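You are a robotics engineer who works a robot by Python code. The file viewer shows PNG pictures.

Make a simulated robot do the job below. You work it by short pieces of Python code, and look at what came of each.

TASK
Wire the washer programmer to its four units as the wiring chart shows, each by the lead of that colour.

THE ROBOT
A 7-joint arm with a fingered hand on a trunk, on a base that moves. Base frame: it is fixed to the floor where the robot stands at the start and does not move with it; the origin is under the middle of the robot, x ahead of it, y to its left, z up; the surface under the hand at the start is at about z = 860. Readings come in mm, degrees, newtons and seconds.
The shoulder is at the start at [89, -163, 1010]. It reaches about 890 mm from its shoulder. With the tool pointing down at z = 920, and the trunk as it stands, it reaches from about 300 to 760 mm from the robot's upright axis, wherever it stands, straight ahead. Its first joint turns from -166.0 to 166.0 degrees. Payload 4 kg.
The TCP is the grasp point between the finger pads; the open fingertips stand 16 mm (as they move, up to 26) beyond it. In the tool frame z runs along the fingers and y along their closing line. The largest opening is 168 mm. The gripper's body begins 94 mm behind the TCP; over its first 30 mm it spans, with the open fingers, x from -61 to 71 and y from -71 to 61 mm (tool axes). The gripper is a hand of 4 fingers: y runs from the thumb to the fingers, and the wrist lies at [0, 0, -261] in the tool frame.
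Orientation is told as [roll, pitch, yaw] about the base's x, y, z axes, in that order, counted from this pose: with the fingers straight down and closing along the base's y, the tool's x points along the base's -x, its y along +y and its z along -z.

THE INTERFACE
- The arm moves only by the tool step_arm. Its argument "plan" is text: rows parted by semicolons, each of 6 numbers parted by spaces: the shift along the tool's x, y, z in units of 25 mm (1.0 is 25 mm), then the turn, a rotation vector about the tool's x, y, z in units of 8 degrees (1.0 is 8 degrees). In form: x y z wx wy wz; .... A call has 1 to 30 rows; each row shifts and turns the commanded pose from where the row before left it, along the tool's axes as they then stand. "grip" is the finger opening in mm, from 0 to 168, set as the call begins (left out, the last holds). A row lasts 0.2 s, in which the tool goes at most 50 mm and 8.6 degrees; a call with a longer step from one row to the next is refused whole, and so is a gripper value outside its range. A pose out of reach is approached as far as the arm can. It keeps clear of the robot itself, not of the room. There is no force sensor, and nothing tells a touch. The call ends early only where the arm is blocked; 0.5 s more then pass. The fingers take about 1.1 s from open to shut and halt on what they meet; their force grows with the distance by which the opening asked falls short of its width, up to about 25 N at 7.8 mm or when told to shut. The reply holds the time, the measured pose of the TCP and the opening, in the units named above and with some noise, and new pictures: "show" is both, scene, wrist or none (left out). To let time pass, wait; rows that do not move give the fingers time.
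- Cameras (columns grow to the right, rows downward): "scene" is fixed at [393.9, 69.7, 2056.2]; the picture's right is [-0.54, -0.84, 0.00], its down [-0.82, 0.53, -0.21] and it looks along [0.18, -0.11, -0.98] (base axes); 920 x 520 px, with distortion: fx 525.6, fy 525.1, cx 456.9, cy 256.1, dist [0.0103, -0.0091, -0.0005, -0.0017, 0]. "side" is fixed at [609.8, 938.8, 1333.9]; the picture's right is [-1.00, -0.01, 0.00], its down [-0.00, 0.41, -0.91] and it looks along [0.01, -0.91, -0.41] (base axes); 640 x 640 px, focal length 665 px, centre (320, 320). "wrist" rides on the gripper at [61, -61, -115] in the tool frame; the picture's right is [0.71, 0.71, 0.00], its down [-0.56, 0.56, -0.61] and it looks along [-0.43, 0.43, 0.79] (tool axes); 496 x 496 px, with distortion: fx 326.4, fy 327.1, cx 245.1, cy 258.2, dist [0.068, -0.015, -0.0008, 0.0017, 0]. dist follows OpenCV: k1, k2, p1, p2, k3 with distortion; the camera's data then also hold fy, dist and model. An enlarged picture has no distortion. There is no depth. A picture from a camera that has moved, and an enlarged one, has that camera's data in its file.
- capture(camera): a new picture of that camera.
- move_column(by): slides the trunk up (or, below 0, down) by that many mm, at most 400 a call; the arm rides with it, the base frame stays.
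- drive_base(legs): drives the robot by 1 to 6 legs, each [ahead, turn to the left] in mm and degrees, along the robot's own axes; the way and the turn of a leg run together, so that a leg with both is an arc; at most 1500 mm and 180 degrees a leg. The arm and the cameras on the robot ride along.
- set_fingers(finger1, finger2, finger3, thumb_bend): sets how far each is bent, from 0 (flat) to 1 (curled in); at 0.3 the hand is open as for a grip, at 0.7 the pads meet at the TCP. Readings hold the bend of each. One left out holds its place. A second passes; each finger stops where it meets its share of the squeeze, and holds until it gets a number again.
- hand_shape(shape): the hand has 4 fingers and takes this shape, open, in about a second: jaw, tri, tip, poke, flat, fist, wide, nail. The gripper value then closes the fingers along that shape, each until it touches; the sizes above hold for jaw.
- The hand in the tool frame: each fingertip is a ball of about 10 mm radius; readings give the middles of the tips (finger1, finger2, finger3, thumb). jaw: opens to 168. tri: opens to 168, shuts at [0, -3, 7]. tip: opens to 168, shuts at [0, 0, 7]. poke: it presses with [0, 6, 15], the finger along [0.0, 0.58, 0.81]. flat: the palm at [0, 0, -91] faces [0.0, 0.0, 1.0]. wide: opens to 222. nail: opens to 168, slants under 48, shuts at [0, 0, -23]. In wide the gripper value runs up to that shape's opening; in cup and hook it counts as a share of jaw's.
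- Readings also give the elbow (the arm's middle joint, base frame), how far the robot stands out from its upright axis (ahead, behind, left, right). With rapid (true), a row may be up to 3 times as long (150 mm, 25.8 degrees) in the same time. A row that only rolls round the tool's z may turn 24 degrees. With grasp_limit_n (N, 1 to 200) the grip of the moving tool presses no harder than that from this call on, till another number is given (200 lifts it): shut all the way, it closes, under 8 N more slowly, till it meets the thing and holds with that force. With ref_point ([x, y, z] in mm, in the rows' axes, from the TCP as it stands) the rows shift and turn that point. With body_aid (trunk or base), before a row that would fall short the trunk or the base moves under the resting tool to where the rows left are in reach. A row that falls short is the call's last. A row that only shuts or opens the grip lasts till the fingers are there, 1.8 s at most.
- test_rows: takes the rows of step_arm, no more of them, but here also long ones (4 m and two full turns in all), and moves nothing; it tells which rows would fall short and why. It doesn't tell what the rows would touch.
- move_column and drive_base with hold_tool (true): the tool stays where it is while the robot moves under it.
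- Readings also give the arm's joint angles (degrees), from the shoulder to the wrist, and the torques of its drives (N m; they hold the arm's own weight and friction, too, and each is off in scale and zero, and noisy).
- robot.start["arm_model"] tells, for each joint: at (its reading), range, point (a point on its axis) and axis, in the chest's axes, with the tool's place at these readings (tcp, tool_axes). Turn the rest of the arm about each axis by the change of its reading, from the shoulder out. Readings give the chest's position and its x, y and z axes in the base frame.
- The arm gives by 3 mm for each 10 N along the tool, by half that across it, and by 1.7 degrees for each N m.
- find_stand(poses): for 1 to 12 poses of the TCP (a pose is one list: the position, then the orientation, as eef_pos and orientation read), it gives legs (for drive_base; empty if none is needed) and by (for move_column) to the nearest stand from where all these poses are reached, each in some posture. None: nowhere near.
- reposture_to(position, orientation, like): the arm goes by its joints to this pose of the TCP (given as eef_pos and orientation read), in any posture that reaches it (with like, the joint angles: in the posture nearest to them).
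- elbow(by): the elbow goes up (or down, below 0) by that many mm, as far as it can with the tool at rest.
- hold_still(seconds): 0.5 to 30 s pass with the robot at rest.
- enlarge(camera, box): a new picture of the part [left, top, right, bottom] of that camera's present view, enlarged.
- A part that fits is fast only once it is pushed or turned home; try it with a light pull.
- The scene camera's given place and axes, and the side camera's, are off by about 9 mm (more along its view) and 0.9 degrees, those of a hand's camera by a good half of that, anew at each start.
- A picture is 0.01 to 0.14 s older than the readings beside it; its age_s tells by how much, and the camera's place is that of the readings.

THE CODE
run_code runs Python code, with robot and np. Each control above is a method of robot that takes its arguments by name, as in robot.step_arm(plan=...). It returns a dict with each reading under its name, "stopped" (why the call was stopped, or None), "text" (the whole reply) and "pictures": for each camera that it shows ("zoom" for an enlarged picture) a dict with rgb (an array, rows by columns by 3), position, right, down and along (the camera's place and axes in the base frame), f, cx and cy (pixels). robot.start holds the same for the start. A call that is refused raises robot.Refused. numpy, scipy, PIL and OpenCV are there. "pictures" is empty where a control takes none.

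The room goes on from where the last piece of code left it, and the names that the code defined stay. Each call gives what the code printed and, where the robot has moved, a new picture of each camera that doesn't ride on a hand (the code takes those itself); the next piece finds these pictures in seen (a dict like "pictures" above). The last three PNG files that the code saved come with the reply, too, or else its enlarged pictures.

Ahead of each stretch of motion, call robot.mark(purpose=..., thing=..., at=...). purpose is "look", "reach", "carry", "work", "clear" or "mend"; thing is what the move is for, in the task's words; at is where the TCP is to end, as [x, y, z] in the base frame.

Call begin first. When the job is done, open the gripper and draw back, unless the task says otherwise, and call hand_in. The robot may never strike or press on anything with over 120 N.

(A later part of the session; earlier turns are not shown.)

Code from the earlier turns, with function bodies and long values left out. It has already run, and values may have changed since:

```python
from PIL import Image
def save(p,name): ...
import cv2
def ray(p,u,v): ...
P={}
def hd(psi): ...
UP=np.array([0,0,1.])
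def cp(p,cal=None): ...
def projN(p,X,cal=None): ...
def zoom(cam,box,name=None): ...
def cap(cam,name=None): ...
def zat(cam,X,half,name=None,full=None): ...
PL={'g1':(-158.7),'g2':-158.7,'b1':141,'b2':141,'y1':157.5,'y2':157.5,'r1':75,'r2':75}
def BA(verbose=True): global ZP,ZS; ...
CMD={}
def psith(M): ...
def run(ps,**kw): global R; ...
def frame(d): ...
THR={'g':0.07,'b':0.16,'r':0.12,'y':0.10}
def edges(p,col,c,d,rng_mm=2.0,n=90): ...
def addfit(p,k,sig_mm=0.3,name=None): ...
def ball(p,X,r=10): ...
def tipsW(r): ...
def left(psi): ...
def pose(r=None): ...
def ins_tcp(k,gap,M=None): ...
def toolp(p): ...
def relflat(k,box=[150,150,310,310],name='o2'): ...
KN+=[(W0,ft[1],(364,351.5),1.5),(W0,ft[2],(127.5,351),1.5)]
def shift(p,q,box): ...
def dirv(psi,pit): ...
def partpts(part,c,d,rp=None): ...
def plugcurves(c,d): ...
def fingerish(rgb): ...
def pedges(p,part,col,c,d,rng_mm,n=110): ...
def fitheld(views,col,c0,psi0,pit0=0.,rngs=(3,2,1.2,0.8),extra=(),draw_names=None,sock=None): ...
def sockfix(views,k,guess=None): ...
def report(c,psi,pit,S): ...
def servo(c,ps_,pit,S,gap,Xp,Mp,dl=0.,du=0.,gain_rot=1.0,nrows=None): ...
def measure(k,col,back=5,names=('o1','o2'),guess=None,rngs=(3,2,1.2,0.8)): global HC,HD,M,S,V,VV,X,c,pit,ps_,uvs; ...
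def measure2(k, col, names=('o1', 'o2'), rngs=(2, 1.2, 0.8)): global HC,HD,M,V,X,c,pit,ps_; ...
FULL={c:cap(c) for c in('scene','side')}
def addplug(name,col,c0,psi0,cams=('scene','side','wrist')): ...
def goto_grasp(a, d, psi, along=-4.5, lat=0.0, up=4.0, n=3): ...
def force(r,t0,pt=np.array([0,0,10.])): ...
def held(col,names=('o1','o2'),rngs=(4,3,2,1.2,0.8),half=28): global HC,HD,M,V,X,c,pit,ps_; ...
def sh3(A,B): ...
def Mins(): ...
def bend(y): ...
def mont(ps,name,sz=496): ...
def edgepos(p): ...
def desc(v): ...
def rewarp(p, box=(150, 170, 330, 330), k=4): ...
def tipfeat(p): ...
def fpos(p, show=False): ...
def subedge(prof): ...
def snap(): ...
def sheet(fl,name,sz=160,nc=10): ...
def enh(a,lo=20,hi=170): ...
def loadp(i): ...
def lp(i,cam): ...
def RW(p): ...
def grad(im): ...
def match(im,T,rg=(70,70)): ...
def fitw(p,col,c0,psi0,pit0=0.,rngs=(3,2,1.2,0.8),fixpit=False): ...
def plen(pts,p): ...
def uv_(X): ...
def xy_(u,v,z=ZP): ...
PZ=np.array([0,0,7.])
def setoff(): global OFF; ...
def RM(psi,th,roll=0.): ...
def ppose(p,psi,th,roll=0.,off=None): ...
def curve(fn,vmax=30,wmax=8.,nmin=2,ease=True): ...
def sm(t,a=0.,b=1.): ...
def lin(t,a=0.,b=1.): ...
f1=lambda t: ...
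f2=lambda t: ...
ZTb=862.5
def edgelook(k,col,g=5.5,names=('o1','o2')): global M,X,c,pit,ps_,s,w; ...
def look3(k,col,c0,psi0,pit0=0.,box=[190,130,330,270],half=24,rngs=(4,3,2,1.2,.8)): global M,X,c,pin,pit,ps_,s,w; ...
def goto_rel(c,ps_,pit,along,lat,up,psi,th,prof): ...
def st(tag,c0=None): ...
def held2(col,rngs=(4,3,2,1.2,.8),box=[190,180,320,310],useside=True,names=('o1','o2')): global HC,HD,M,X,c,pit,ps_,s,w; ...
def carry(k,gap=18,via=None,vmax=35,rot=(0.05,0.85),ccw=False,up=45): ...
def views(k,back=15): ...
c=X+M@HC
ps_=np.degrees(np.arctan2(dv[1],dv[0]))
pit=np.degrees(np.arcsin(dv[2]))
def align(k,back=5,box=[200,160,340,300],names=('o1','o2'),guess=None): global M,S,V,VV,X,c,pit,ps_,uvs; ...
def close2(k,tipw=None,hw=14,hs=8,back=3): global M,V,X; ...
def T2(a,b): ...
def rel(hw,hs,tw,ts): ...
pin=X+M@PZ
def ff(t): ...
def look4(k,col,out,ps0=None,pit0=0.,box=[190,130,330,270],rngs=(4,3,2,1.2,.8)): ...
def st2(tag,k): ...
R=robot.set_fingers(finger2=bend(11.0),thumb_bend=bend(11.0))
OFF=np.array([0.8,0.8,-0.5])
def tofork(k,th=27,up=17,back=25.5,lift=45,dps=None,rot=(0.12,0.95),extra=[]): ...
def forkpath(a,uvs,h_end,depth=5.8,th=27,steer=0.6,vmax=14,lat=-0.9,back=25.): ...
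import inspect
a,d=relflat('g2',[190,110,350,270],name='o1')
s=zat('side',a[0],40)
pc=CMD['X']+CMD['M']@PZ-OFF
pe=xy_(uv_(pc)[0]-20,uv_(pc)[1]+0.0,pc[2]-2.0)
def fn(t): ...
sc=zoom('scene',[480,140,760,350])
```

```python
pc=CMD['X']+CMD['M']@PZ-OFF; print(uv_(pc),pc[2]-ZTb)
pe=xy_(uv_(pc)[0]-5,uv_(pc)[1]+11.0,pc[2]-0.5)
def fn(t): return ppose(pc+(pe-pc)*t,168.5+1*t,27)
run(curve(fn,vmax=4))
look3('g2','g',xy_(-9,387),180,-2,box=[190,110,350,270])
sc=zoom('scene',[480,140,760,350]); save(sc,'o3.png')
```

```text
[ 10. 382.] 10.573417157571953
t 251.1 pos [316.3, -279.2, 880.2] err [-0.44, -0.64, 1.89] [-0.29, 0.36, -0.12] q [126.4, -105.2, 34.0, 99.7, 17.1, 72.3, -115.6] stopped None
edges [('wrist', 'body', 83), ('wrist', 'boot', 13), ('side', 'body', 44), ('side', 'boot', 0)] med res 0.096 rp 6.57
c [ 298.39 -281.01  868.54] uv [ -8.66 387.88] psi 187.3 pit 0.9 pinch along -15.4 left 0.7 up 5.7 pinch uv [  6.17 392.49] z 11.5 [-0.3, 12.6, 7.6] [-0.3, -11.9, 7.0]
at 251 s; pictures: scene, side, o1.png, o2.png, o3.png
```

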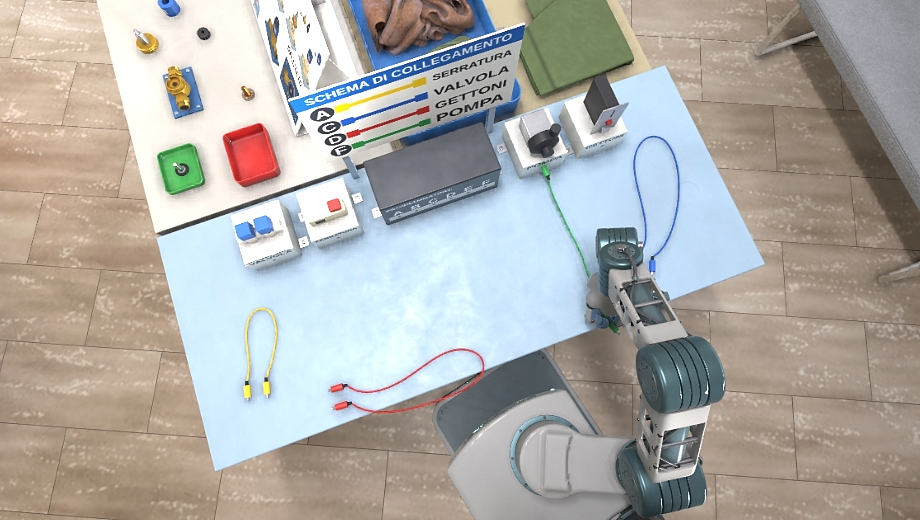

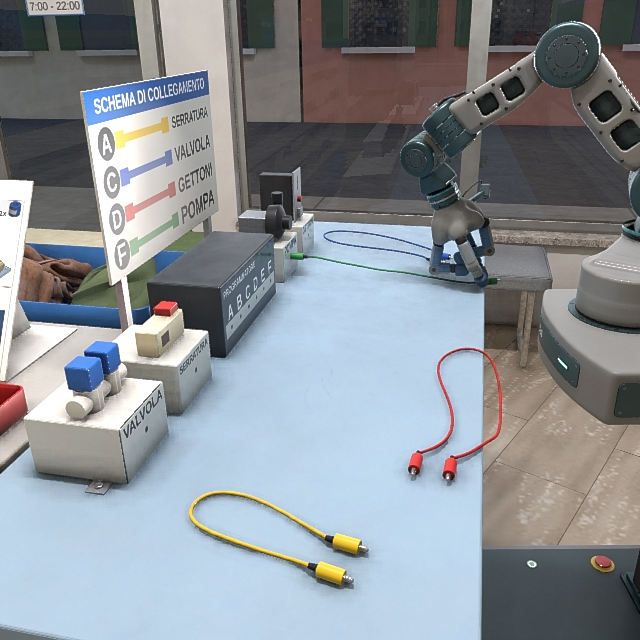

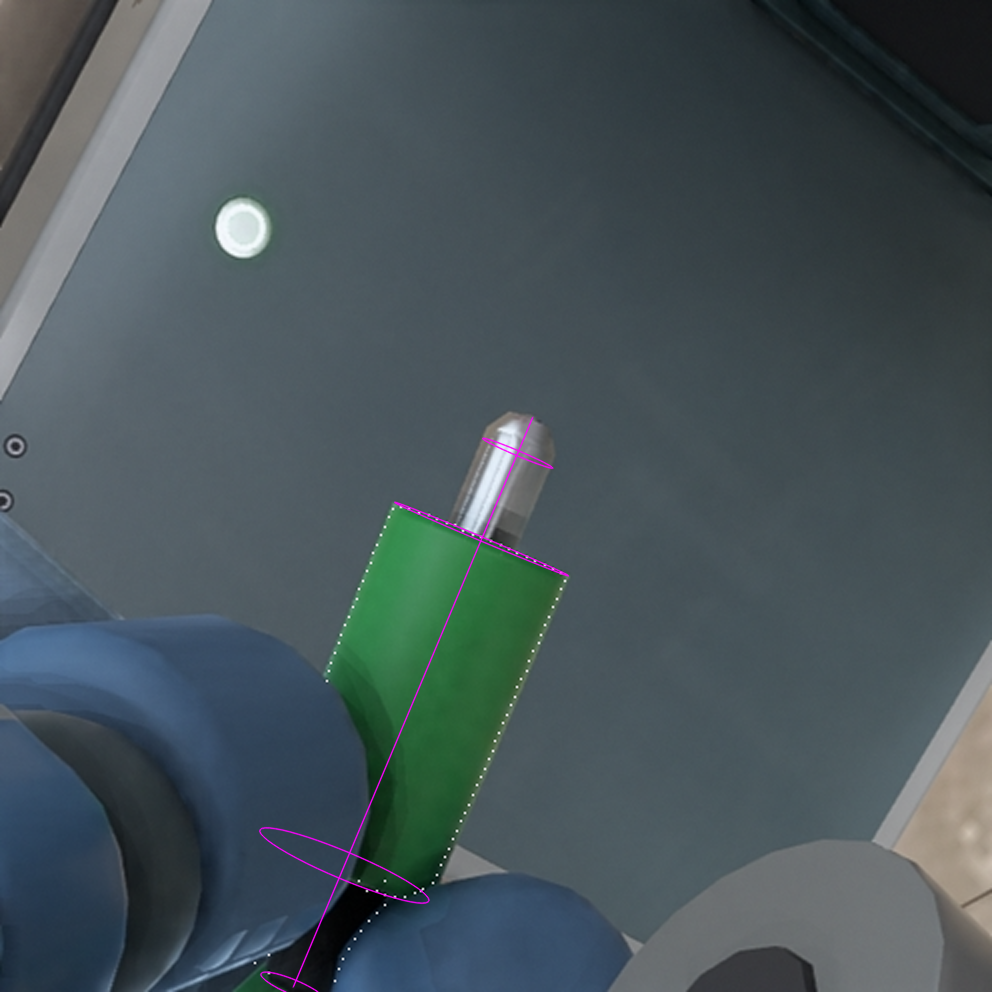

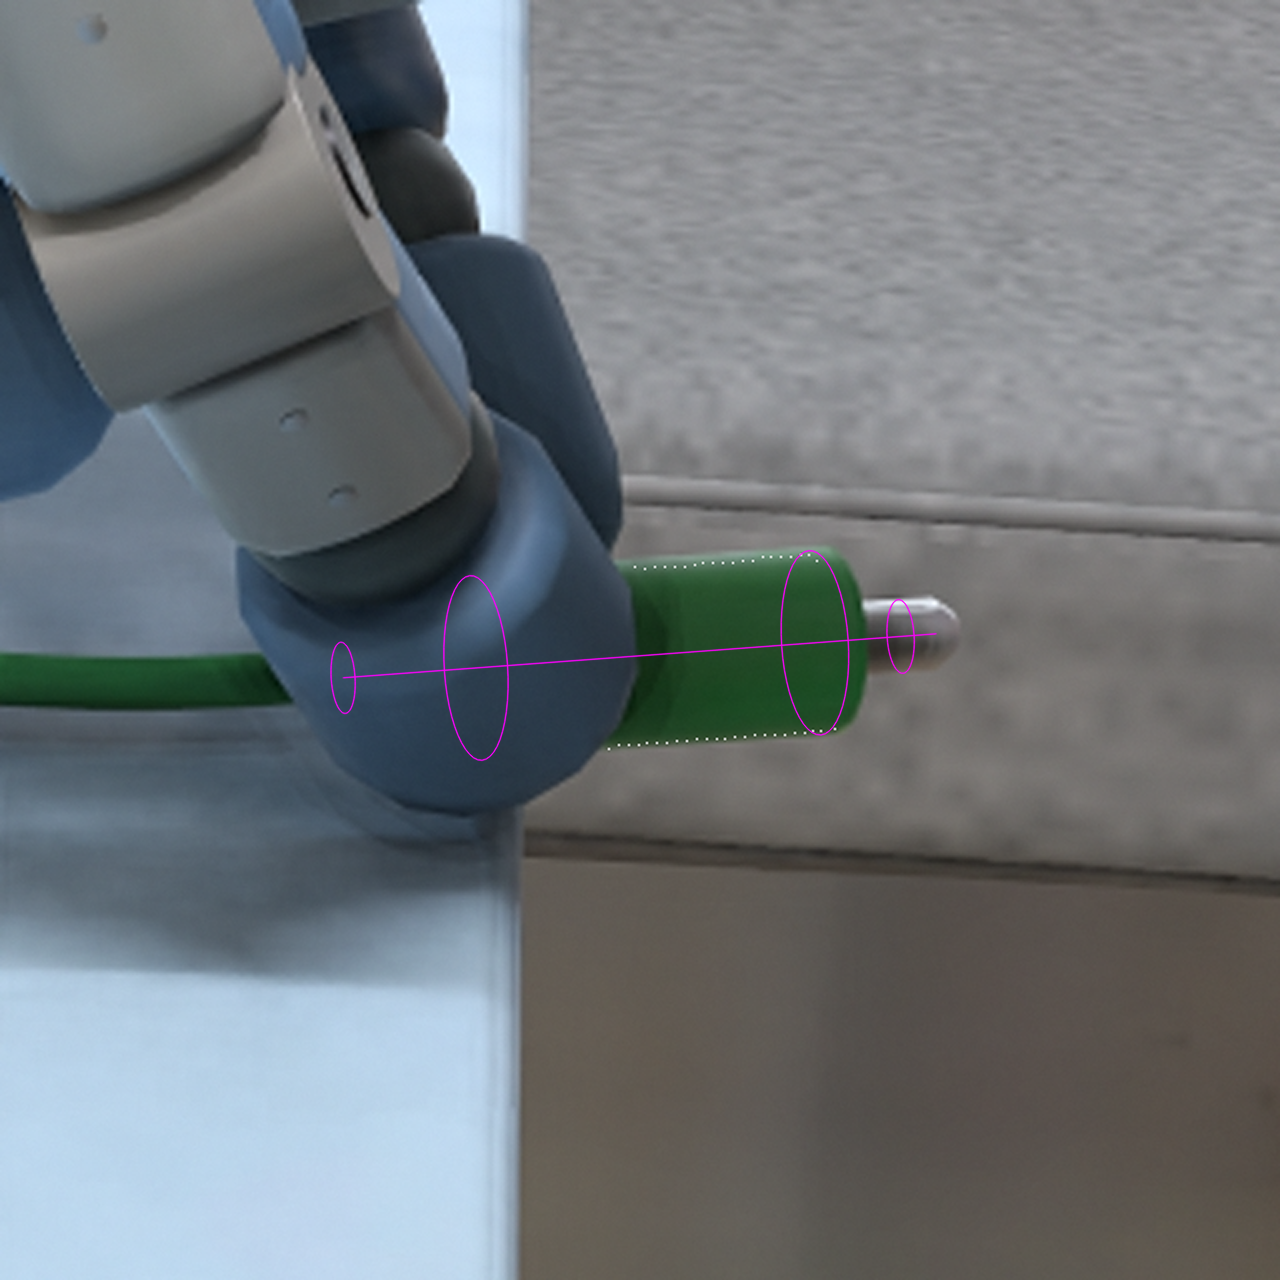

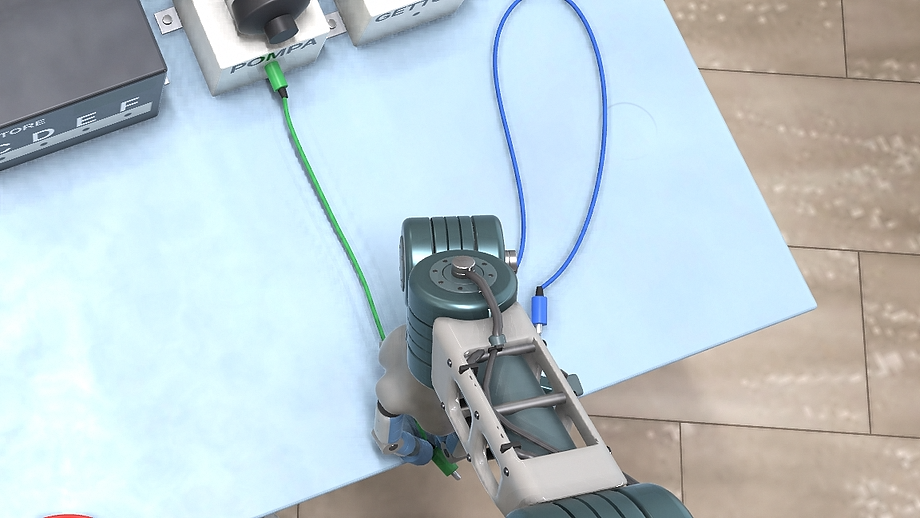

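```python
robot.mark(purpose='reach',thing='green lead, second plug',at=[299,-281,875])
R=robot.set_fingers(finger2=bend(20),thumb_bend=bend(20))
look3('g2','g',xy_(-8,388),180,-3,box=[190,110,350,270],rngs=(6,4,3,2,1.2,.8))
```

```text
edges [('wrist', 'body', 33), ('wrist', 'boot', 0), ('side', 'body', 0), ('side', 'boot', 21)] med res 0.079 rp 6.46
c [ 301.64 -281.22  876.11] uv [ -5.45 388.38] psi 189.0 pit 13.3 pinch along -11.1 left -0.1 up 1.2 pinch uv [  4.81 392.58] z 12.2 [0.1, 18.9, 6.7] [0.2, -21.0, 7.5]
at 252 s; pictures: scene, side, o1.png, o2.png
```

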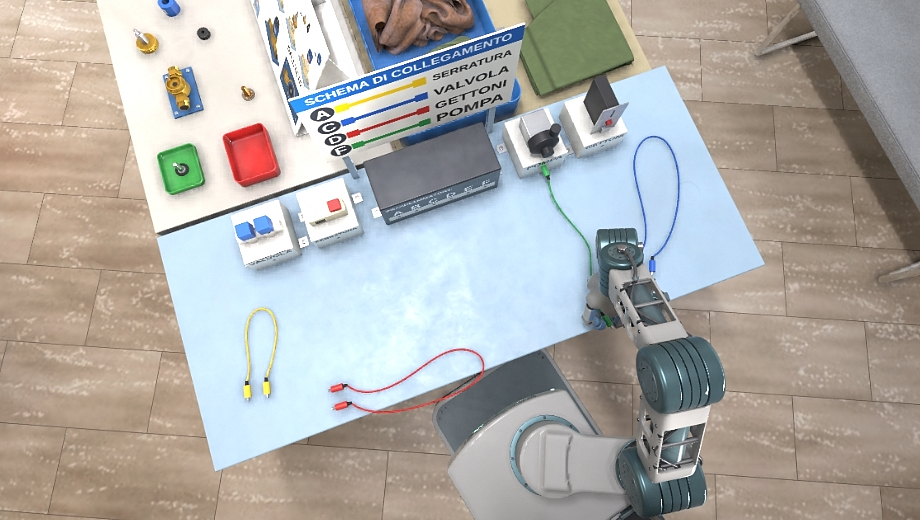

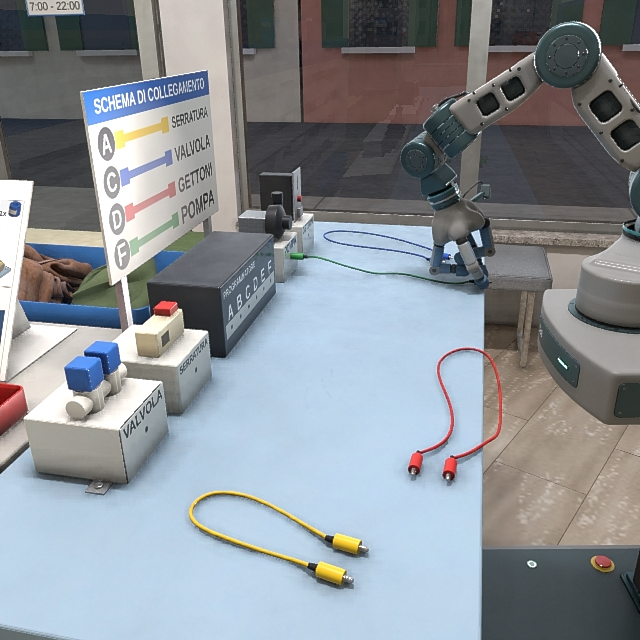

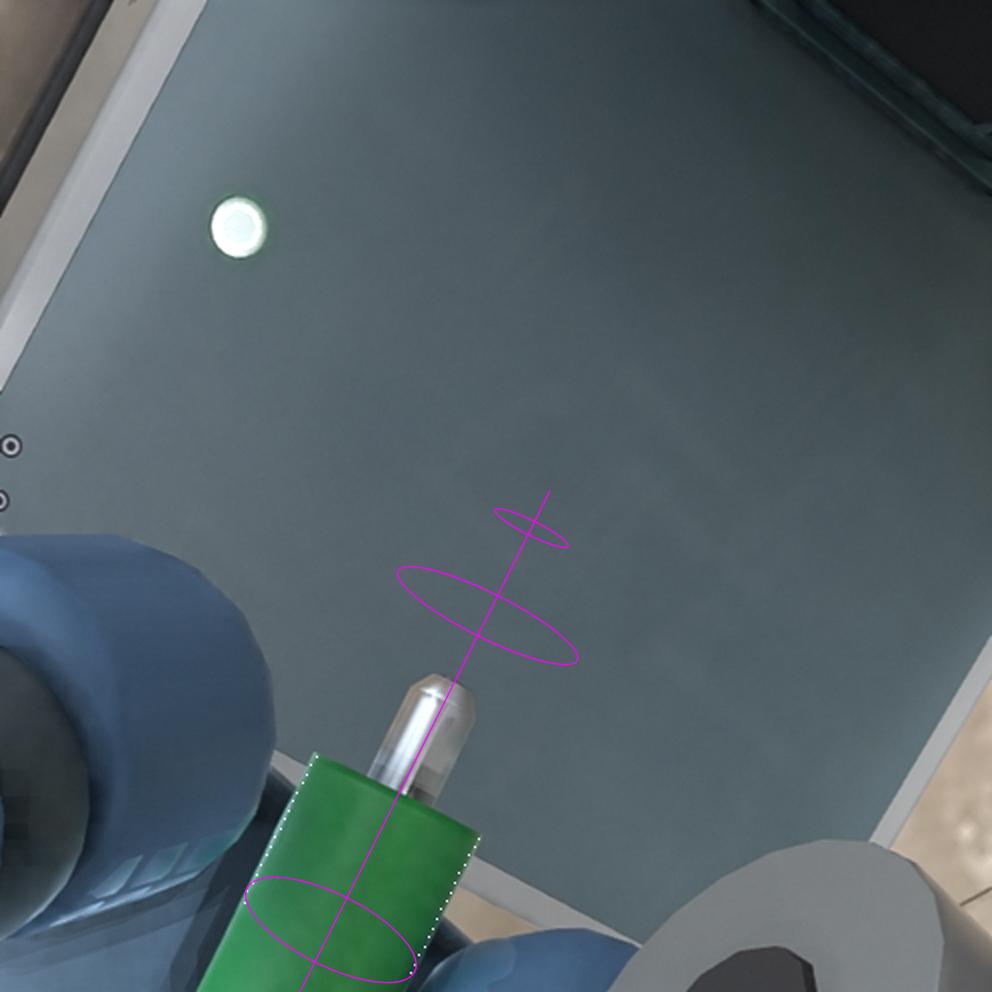

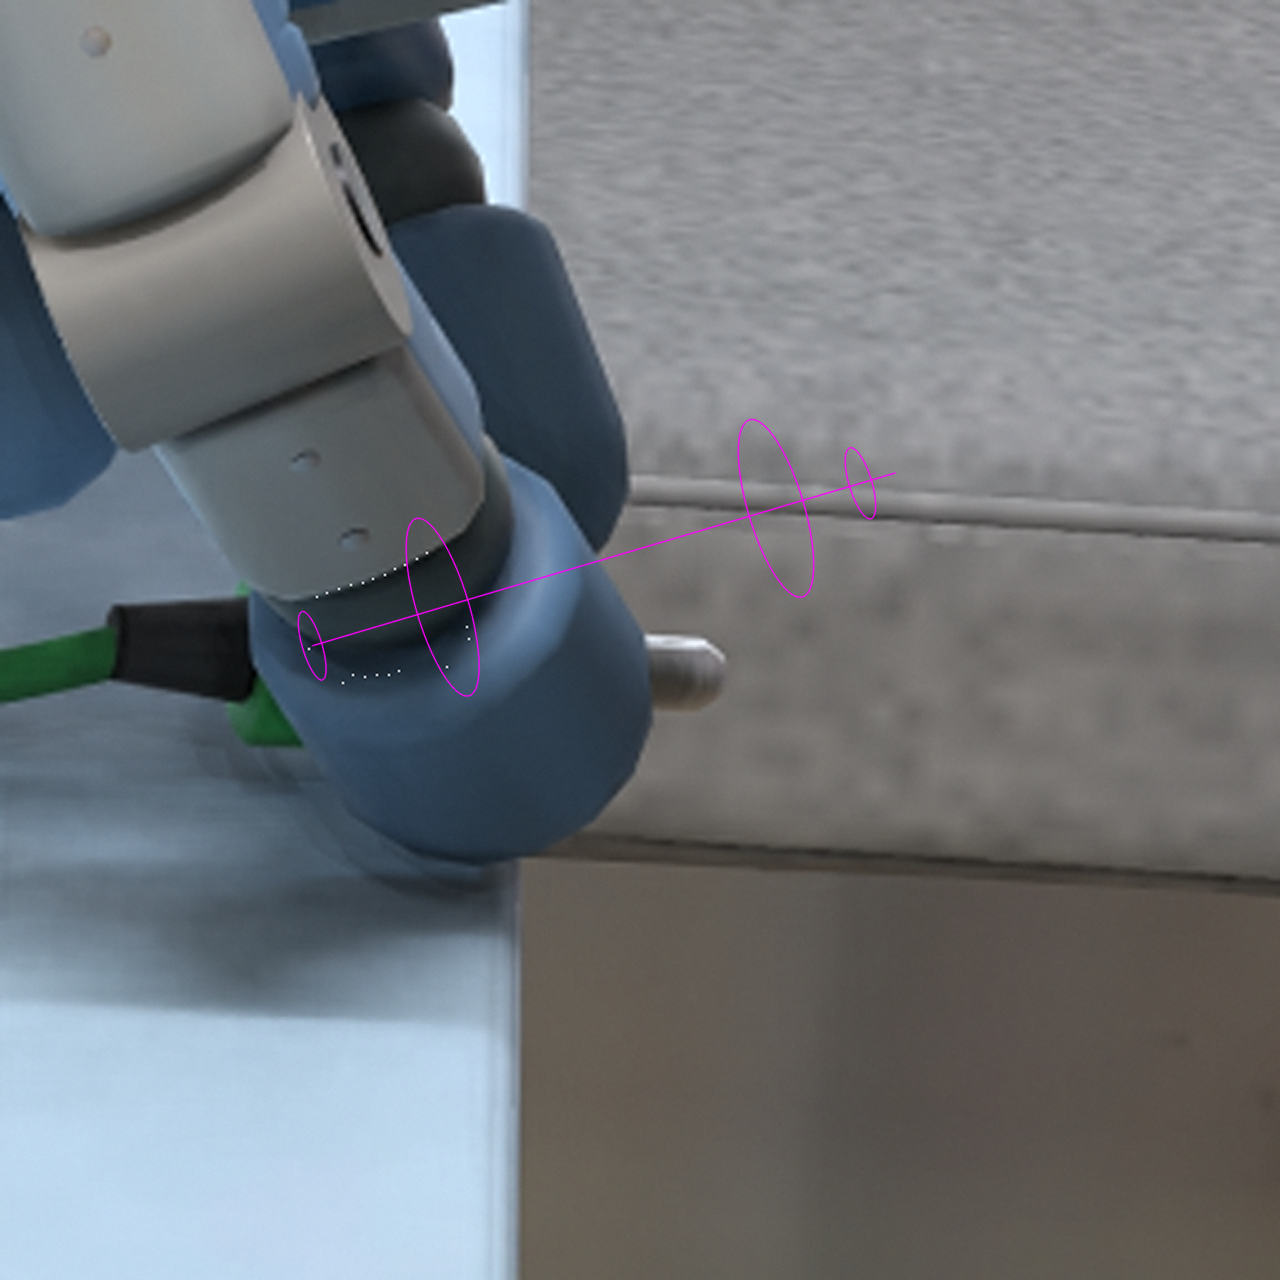

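```python
import linecache
ks=sorted([k for k in linecache.cache if k.startswith('code')],key=lambda k:int(k[4:]))
print(len(ks))
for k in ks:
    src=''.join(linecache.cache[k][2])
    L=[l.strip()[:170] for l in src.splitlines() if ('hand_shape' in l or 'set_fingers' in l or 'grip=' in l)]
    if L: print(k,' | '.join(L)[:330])
look3('g2','g',xy_(9,392),187,0,box=[170,170,330,330],rngs=(4,3,2,1.2,.8))
s=zat('side',xy_(45,392,890),45); Image.fromarray(cv2.resize(s['rgb'],(1100,1100),interpolation=cv2.INTER_CUBIC)).save('o3.png')
```

```text
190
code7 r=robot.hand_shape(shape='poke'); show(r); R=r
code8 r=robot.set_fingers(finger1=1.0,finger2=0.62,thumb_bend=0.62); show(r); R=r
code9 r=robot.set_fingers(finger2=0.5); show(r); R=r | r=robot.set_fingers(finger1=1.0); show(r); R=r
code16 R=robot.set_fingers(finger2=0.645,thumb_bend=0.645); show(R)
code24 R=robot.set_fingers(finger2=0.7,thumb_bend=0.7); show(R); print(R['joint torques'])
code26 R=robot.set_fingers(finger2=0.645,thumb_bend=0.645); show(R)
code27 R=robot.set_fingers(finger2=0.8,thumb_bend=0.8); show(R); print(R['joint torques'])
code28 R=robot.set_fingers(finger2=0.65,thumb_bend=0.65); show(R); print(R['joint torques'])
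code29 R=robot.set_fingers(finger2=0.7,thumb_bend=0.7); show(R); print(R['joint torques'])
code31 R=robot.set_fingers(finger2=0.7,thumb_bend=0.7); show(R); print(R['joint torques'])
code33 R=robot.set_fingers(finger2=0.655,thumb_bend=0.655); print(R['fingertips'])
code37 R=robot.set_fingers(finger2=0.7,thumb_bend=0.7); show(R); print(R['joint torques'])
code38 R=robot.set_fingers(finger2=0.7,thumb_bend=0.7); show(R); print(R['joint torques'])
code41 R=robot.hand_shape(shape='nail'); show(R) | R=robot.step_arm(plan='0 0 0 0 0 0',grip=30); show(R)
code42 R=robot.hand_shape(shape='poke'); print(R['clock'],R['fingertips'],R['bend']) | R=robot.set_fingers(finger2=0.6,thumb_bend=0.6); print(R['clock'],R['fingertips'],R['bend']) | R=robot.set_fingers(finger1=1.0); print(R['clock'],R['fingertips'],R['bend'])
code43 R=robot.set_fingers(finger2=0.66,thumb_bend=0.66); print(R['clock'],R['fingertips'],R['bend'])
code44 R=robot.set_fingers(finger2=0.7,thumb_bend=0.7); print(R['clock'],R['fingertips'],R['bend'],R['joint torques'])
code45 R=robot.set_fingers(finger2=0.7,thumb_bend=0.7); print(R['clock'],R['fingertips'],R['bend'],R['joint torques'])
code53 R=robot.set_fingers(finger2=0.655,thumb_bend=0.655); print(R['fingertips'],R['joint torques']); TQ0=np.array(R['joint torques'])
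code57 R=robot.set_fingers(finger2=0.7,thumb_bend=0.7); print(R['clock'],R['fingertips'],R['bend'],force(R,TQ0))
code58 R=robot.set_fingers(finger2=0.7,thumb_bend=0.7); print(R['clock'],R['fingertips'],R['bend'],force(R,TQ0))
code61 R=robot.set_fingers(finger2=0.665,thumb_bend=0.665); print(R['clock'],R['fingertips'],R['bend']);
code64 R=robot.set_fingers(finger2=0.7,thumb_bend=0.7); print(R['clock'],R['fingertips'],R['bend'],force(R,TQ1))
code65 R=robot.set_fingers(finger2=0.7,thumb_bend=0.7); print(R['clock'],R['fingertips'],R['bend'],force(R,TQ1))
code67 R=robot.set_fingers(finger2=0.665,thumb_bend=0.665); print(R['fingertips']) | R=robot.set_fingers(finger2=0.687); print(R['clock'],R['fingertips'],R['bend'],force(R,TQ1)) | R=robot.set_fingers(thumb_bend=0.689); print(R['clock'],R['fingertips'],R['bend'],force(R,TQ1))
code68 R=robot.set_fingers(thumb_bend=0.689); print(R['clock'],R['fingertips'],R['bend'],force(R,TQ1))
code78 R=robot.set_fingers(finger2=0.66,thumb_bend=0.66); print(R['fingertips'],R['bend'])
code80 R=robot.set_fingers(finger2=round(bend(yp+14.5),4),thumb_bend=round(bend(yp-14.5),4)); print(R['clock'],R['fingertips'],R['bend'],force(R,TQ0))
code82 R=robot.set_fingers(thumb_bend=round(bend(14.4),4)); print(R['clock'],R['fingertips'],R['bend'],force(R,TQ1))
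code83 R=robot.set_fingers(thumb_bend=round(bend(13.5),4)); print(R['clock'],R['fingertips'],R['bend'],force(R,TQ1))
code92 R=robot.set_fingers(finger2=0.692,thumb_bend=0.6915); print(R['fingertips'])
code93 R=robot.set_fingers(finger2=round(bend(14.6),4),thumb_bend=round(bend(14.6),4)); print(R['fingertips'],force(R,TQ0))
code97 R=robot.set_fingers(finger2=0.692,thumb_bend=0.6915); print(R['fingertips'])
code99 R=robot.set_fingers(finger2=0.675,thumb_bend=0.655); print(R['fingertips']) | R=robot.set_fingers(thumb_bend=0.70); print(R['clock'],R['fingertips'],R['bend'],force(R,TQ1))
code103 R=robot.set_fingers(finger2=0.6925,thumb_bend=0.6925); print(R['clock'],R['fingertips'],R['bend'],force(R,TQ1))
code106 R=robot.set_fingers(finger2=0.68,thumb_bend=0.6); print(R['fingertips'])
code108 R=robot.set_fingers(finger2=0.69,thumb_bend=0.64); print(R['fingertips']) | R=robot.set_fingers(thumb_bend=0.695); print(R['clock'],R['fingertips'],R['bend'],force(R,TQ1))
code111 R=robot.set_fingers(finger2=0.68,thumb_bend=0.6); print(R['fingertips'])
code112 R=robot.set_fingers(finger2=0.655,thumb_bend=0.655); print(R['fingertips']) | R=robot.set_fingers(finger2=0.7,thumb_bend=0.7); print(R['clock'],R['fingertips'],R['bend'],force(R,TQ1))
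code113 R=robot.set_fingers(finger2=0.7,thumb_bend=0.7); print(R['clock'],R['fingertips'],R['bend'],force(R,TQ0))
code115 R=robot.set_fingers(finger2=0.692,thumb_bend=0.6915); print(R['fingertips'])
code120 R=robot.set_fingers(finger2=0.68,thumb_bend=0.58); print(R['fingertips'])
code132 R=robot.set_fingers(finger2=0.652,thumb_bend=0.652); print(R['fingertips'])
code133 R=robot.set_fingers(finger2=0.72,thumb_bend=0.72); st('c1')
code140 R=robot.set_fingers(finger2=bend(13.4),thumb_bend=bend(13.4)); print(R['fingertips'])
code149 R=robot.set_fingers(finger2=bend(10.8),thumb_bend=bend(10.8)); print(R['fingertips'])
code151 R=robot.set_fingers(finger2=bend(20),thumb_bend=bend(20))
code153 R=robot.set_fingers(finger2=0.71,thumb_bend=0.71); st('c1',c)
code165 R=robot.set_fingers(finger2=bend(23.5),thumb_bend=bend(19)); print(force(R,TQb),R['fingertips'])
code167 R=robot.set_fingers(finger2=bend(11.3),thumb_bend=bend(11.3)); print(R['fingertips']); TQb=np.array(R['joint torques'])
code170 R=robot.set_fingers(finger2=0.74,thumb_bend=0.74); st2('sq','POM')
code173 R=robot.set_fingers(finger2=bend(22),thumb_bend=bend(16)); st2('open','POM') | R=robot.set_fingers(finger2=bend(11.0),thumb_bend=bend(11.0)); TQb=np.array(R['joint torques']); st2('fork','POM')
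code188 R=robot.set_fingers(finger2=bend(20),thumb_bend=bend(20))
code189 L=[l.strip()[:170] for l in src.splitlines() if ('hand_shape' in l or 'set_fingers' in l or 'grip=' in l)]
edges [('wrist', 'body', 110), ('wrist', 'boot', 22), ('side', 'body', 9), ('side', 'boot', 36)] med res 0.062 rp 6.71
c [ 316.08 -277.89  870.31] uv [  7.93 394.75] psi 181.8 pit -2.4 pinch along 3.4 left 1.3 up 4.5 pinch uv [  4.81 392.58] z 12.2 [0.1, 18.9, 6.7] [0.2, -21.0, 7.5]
at 252 s; pictures: o1.png, o2.png, o3.png
```

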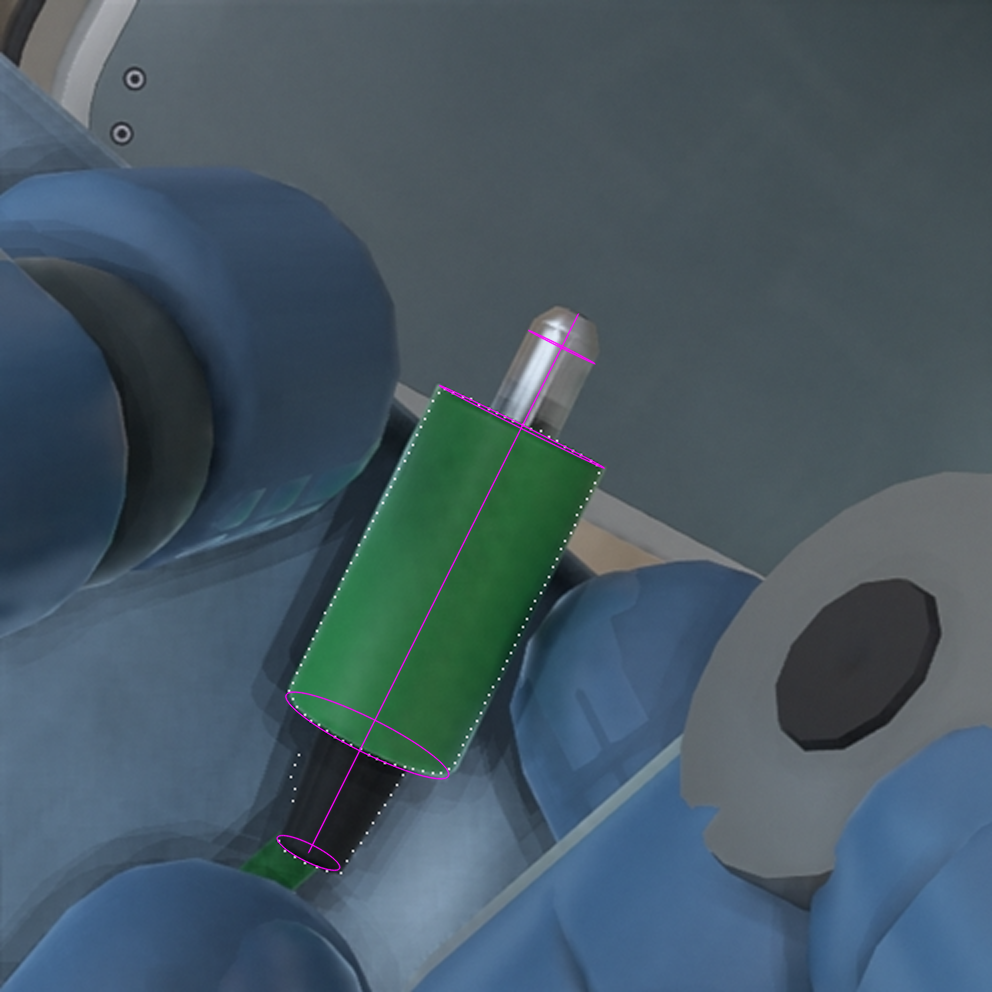

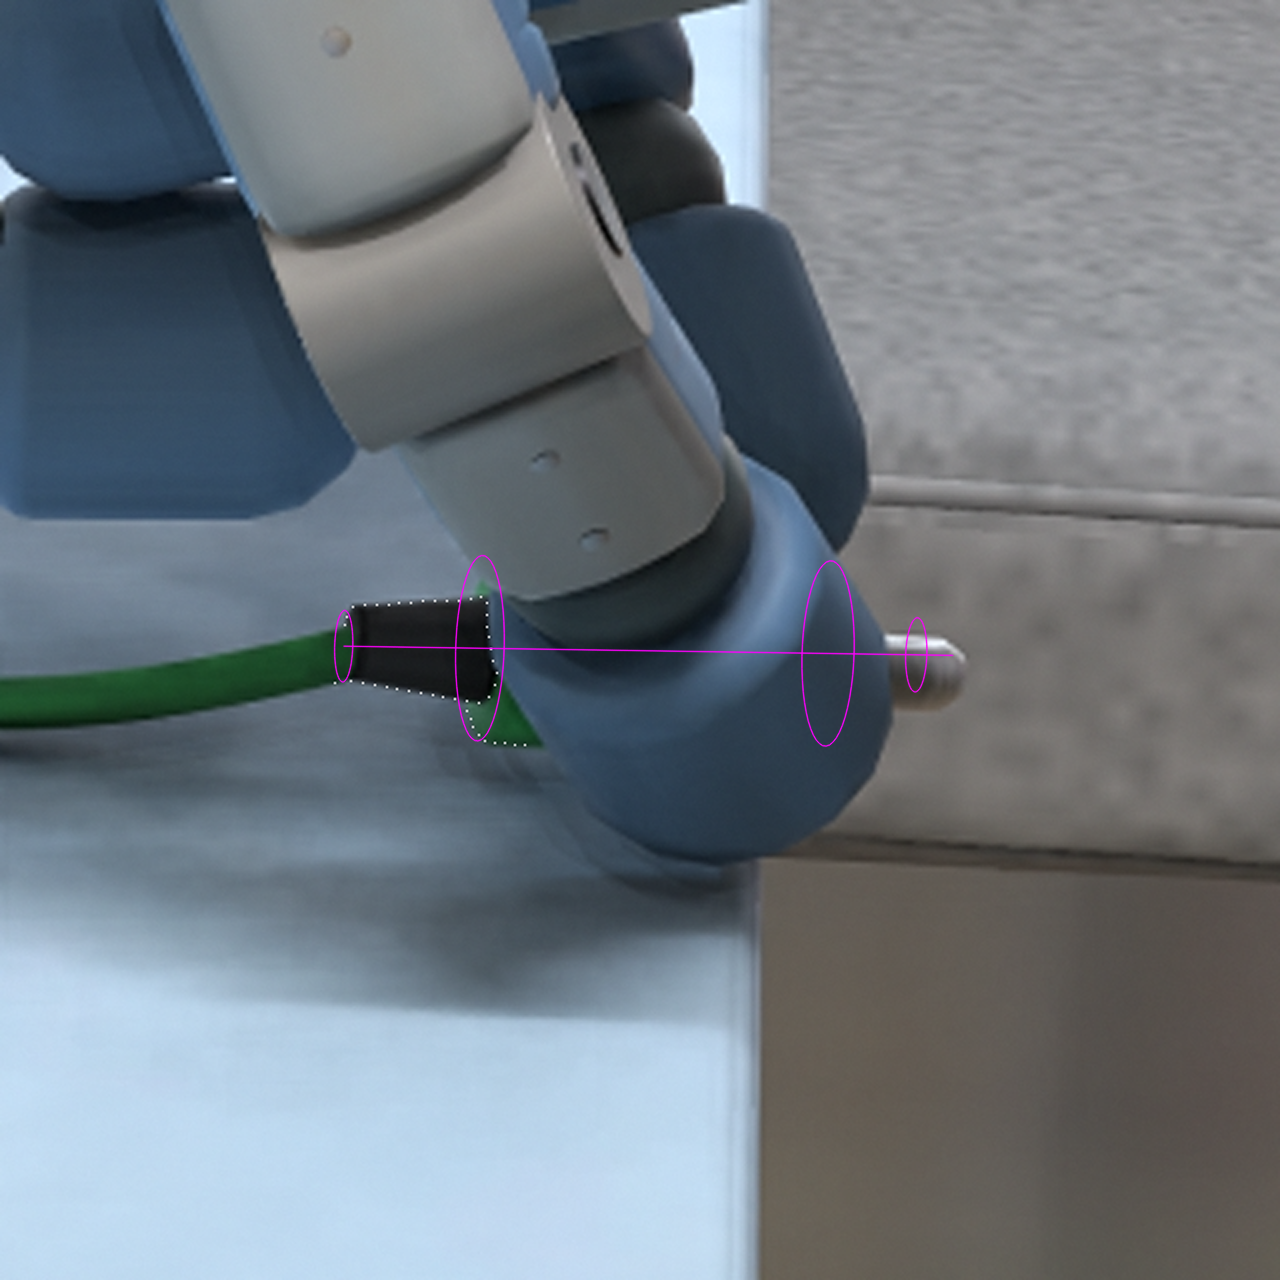

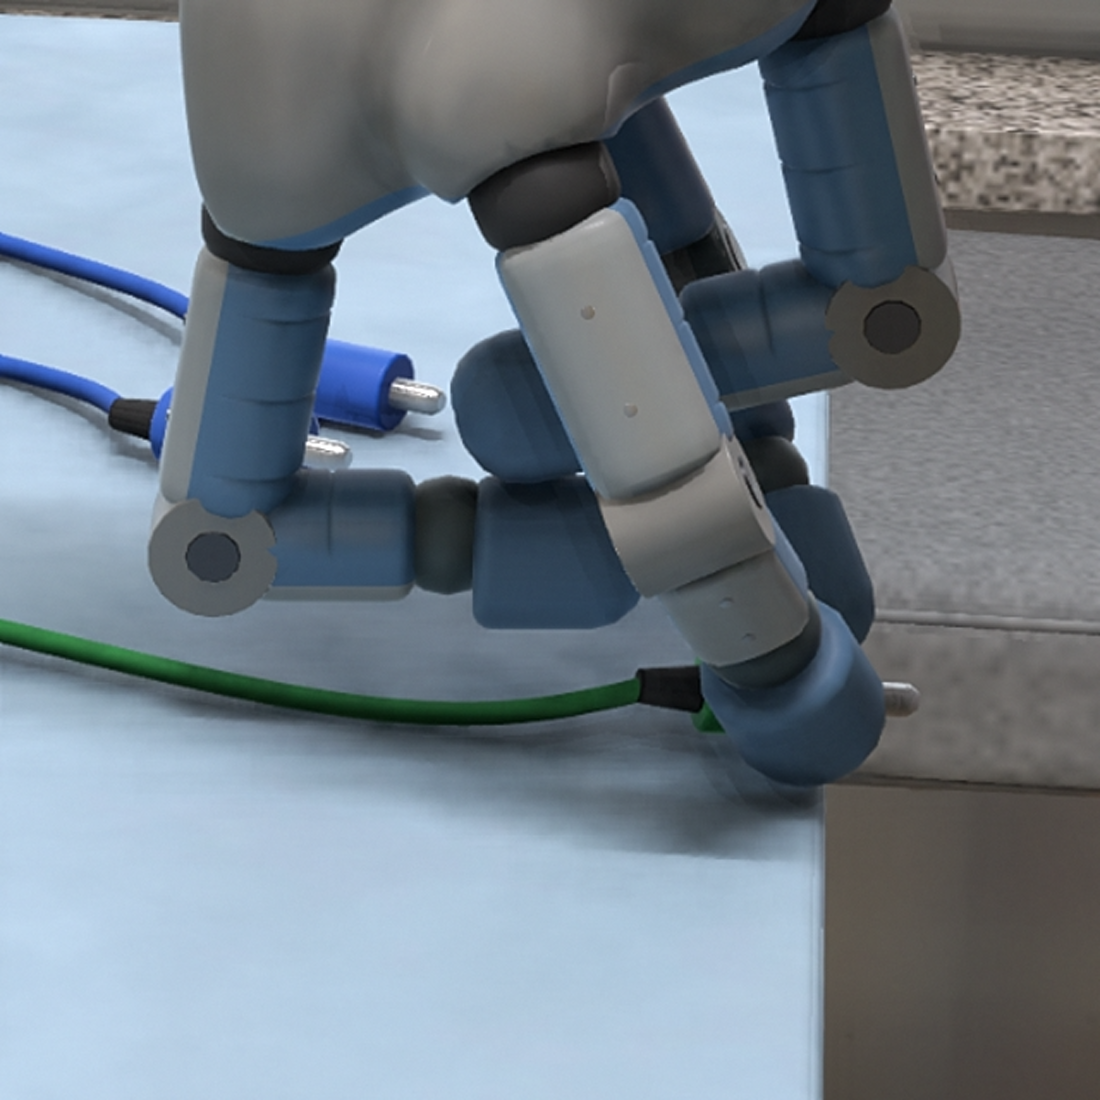

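```python
print(type(KN), getattr(KN,'shape',None) or len(KN))
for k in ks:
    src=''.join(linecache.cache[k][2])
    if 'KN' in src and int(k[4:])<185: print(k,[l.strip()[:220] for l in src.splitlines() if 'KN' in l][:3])
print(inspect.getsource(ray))
X,M=toolp(cap('wrist'))
def ontool(p,u,v,y):
    o,d=ray(p,u,v); o=M.T@(o-X); d=M.T@d; return o+d*(y-o[1])/d[1]
f=s['rgb'].shape[0]/1100
for nm,(u,v),y in [('knuckle',(212,556),9),('kn bottom',(212,617),9),('kn left',(149,556),9),('link a',(490,628),10),('link b',(605,626),10),('link front',(636,590),10),('mid',(400,600),8),('f2 bottom',(800,785),19),('f2 front',(884,712),19),('f2 rear',(705,690),19),('f1 kn',(893,327),9),('f1 kn front',(960,327),9)]:
    t=ontool(s,u*f,v*f,y); W=X+M@t; print(nm,t.round(1),'height %.1f'%(W[2]-ZTb),uv_(W))
```

```text
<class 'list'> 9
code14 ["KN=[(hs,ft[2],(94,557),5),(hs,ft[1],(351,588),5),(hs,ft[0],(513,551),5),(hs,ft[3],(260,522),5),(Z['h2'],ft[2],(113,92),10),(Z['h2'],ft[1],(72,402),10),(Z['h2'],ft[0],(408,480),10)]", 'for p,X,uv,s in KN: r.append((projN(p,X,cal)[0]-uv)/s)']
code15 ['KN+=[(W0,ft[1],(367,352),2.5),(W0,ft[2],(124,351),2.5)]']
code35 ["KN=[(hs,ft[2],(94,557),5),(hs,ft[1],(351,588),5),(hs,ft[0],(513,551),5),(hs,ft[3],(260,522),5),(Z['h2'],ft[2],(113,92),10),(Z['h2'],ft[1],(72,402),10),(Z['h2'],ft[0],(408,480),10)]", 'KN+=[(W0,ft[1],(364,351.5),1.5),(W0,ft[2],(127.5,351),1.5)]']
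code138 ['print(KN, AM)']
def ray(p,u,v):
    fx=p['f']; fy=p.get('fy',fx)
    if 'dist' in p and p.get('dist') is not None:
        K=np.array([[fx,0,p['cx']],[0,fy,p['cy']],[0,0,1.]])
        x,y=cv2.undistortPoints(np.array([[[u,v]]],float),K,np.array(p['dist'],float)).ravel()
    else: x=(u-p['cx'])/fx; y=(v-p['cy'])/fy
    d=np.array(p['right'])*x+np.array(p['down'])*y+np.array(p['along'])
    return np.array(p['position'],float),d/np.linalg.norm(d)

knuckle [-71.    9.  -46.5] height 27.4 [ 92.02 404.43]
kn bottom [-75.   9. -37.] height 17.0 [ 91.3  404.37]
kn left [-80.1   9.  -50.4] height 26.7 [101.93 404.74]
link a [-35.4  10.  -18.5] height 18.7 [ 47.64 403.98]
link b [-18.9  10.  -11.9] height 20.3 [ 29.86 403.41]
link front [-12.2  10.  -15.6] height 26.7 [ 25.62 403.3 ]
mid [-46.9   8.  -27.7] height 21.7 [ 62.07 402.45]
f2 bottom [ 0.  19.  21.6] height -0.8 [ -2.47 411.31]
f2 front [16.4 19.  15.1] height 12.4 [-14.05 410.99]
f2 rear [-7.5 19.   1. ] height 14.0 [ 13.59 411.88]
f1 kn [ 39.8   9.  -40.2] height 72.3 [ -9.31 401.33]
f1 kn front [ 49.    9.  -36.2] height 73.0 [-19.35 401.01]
at 252 s; pictures: none, as the robot has not moved
```

```python
sc_=cp(s)
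for nm,(u,v),y in [('knuckle',(212,556),9),('kn bottom',(212,617),9),('kn left',(149,556),9),('link a',(490,628),10),('link b',(605,626),10),('link front',(636,590),10),('mid',(400,600),8),('f2 bottom',(800,785),19),('f2 front',(884,712),19),('f2 rear',(705,690),19),('f1 kn',(893,327),9),('f1 kn front',(960,327),9)]:
    t=ontool(sc_,u*f,v*f,y); W=X+M@t; print(nm,t.round(1),'height %.1f'%(W[2]-ZTb),uv_(W))
print(R['fingertips'],psith(M))
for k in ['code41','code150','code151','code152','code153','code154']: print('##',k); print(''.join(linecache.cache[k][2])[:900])
```

```text
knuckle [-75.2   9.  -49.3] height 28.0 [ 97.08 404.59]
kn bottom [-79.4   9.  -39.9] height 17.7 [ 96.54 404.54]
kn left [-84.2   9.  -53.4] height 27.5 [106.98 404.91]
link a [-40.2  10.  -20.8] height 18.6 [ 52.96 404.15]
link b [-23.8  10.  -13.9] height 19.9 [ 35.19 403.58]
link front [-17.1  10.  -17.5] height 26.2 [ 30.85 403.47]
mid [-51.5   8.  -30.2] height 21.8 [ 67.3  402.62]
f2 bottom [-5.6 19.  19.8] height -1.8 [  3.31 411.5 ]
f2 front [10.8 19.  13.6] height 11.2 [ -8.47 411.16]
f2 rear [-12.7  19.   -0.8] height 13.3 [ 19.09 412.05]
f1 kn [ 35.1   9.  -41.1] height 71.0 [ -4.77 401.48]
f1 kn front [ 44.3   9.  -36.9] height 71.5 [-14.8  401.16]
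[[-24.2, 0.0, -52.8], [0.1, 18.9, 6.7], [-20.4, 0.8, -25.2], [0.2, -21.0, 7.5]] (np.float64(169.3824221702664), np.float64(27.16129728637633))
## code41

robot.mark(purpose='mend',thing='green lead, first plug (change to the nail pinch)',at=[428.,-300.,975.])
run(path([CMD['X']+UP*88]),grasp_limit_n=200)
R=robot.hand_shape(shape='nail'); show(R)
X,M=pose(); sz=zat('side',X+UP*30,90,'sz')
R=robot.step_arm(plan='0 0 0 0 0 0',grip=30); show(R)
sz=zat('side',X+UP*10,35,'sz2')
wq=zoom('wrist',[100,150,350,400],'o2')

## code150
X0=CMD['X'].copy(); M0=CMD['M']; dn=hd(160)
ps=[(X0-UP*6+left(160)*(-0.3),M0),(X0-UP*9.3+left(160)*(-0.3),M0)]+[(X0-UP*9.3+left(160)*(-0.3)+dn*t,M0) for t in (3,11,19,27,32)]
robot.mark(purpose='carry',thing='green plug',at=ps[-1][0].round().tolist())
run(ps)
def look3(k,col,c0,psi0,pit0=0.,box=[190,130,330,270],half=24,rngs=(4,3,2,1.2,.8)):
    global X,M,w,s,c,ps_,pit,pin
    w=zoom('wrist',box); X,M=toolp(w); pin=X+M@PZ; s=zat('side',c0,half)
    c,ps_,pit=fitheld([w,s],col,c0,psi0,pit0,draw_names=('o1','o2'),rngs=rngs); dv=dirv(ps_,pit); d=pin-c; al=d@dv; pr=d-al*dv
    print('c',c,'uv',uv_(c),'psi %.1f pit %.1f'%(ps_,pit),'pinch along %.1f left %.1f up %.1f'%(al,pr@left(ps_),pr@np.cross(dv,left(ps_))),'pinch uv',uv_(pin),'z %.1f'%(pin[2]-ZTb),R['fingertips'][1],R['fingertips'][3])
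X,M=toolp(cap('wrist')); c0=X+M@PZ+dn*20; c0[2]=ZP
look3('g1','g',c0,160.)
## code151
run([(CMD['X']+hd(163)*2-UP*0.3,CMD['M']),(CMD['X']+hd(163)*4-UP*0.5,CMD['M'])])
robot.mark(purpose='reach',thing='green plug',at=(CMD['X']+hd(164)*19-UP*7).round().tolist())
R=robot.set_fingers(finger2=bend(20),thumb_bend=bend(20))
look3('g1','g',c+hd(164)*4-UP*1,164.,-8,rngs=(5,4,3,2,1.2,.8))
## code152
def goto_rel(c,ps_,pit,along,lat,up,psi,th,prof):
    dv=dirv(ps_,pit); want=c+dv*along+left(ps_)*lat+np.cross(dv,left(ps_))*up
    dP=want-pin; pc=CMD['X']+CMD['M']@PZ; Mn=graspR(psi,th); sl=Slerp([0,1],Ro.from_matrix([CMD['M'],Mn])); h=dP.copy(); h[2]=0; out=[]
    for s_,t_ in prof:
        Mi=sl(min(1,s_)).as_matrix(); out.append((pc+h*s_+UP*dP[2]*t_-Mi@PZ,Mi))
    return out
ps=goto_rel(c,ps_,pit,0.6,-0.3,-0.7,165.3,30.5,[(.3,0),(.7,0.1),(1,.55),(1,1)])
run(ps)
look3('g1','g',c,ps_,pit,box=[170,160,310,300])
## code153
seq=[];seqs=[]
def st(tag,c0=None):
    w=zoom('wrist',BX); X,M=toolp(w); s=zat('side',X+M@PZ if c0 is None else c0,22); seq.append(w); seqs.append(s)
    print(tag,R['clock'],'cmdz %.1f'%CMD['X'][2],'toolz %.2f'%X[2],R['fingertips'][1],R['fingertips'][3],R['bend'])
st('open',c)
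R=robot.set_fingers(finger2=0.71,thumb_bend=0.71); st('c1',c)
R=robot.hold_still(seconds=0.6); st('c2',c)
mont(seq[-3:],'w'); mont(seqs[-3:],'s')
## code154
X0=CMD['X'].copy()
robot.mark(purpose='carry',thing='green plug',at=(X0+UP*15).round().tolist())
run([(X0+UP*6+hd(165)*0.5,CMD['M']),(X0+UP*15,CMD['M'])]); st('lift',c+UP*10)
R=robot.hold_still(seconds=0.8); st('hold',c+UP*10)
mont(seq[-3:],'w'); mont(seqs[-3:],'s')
at 252 s; pictures: none, as the robot has not moved
```

```python
def knh(X,M): return (X+M@np.array([-75.2,0,-49.3]))-UP*10
pc=CMD['X']+CMD['M']@PZ-OFF; print(uv_(pc),pc[2]-ZTb,uv_(pin),pin[2]-ZTb)
DO=pc-pin   # commanded minus seen
cg=c.copy(); cg[2]=ZP
p1=cg-hd(181)*23.5; p1[2]=ZTb+13.0
robot.mark(purpose='mend',thing='green lead, second plug (sprang back)',at=[float(x) for x in ppose(p1,170,30)[0]])
def fn(t):
    p=pin+(p1-pin)*t; p[2]+=1.5*np.sin(np.pi*t); return ppose(p+DO,169.5+.5*t,27+3*t)
run(curve(fn,vmax=9))
R=robot.set_fingers(finger2=bend(11.8),thumb_bend=bend(11.3)); TQb=np.array(R['joint torques'])
look3('g2','g',c,ps_,pit,box=[190,110,350,270])
print(uv_(knh(X,M)),knh(X,M)[2]-ZTb)
```

```text
[  5. 393.] 10.07386203524618 [  4.81 392.58] 12.205221756672813
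t 253.8 pos [343.4, -277.8, 879.4] err [-0.67, -1.06, 0.47] [-0.19, -0.07, -0.1] q [119.4, -101.0, 37.7, 94.9, 18.5, 76.4, -115.1] stopped None
edges [('wrist', 'body', 107), ('wrist', 'boot', 22), ('side', 'body', 89), ('side', 'boot', 0)] med res 0.095 rp 6.69
c [ 315.74 -278.21  869.42] uv [  7.67 394.36] psi 181.6 pit -4.3 pinch along -25.0 left 0.5 up 3.0 pinch uv [ 31.8 399.9] z 11.7 [-0.1, 13.6, 6.7] [0.0, -12.0, 7.1]
[124.96 403.96] 13.131114865991435
at 255 s; pictures: scene, side, o1.png, o2.png
```

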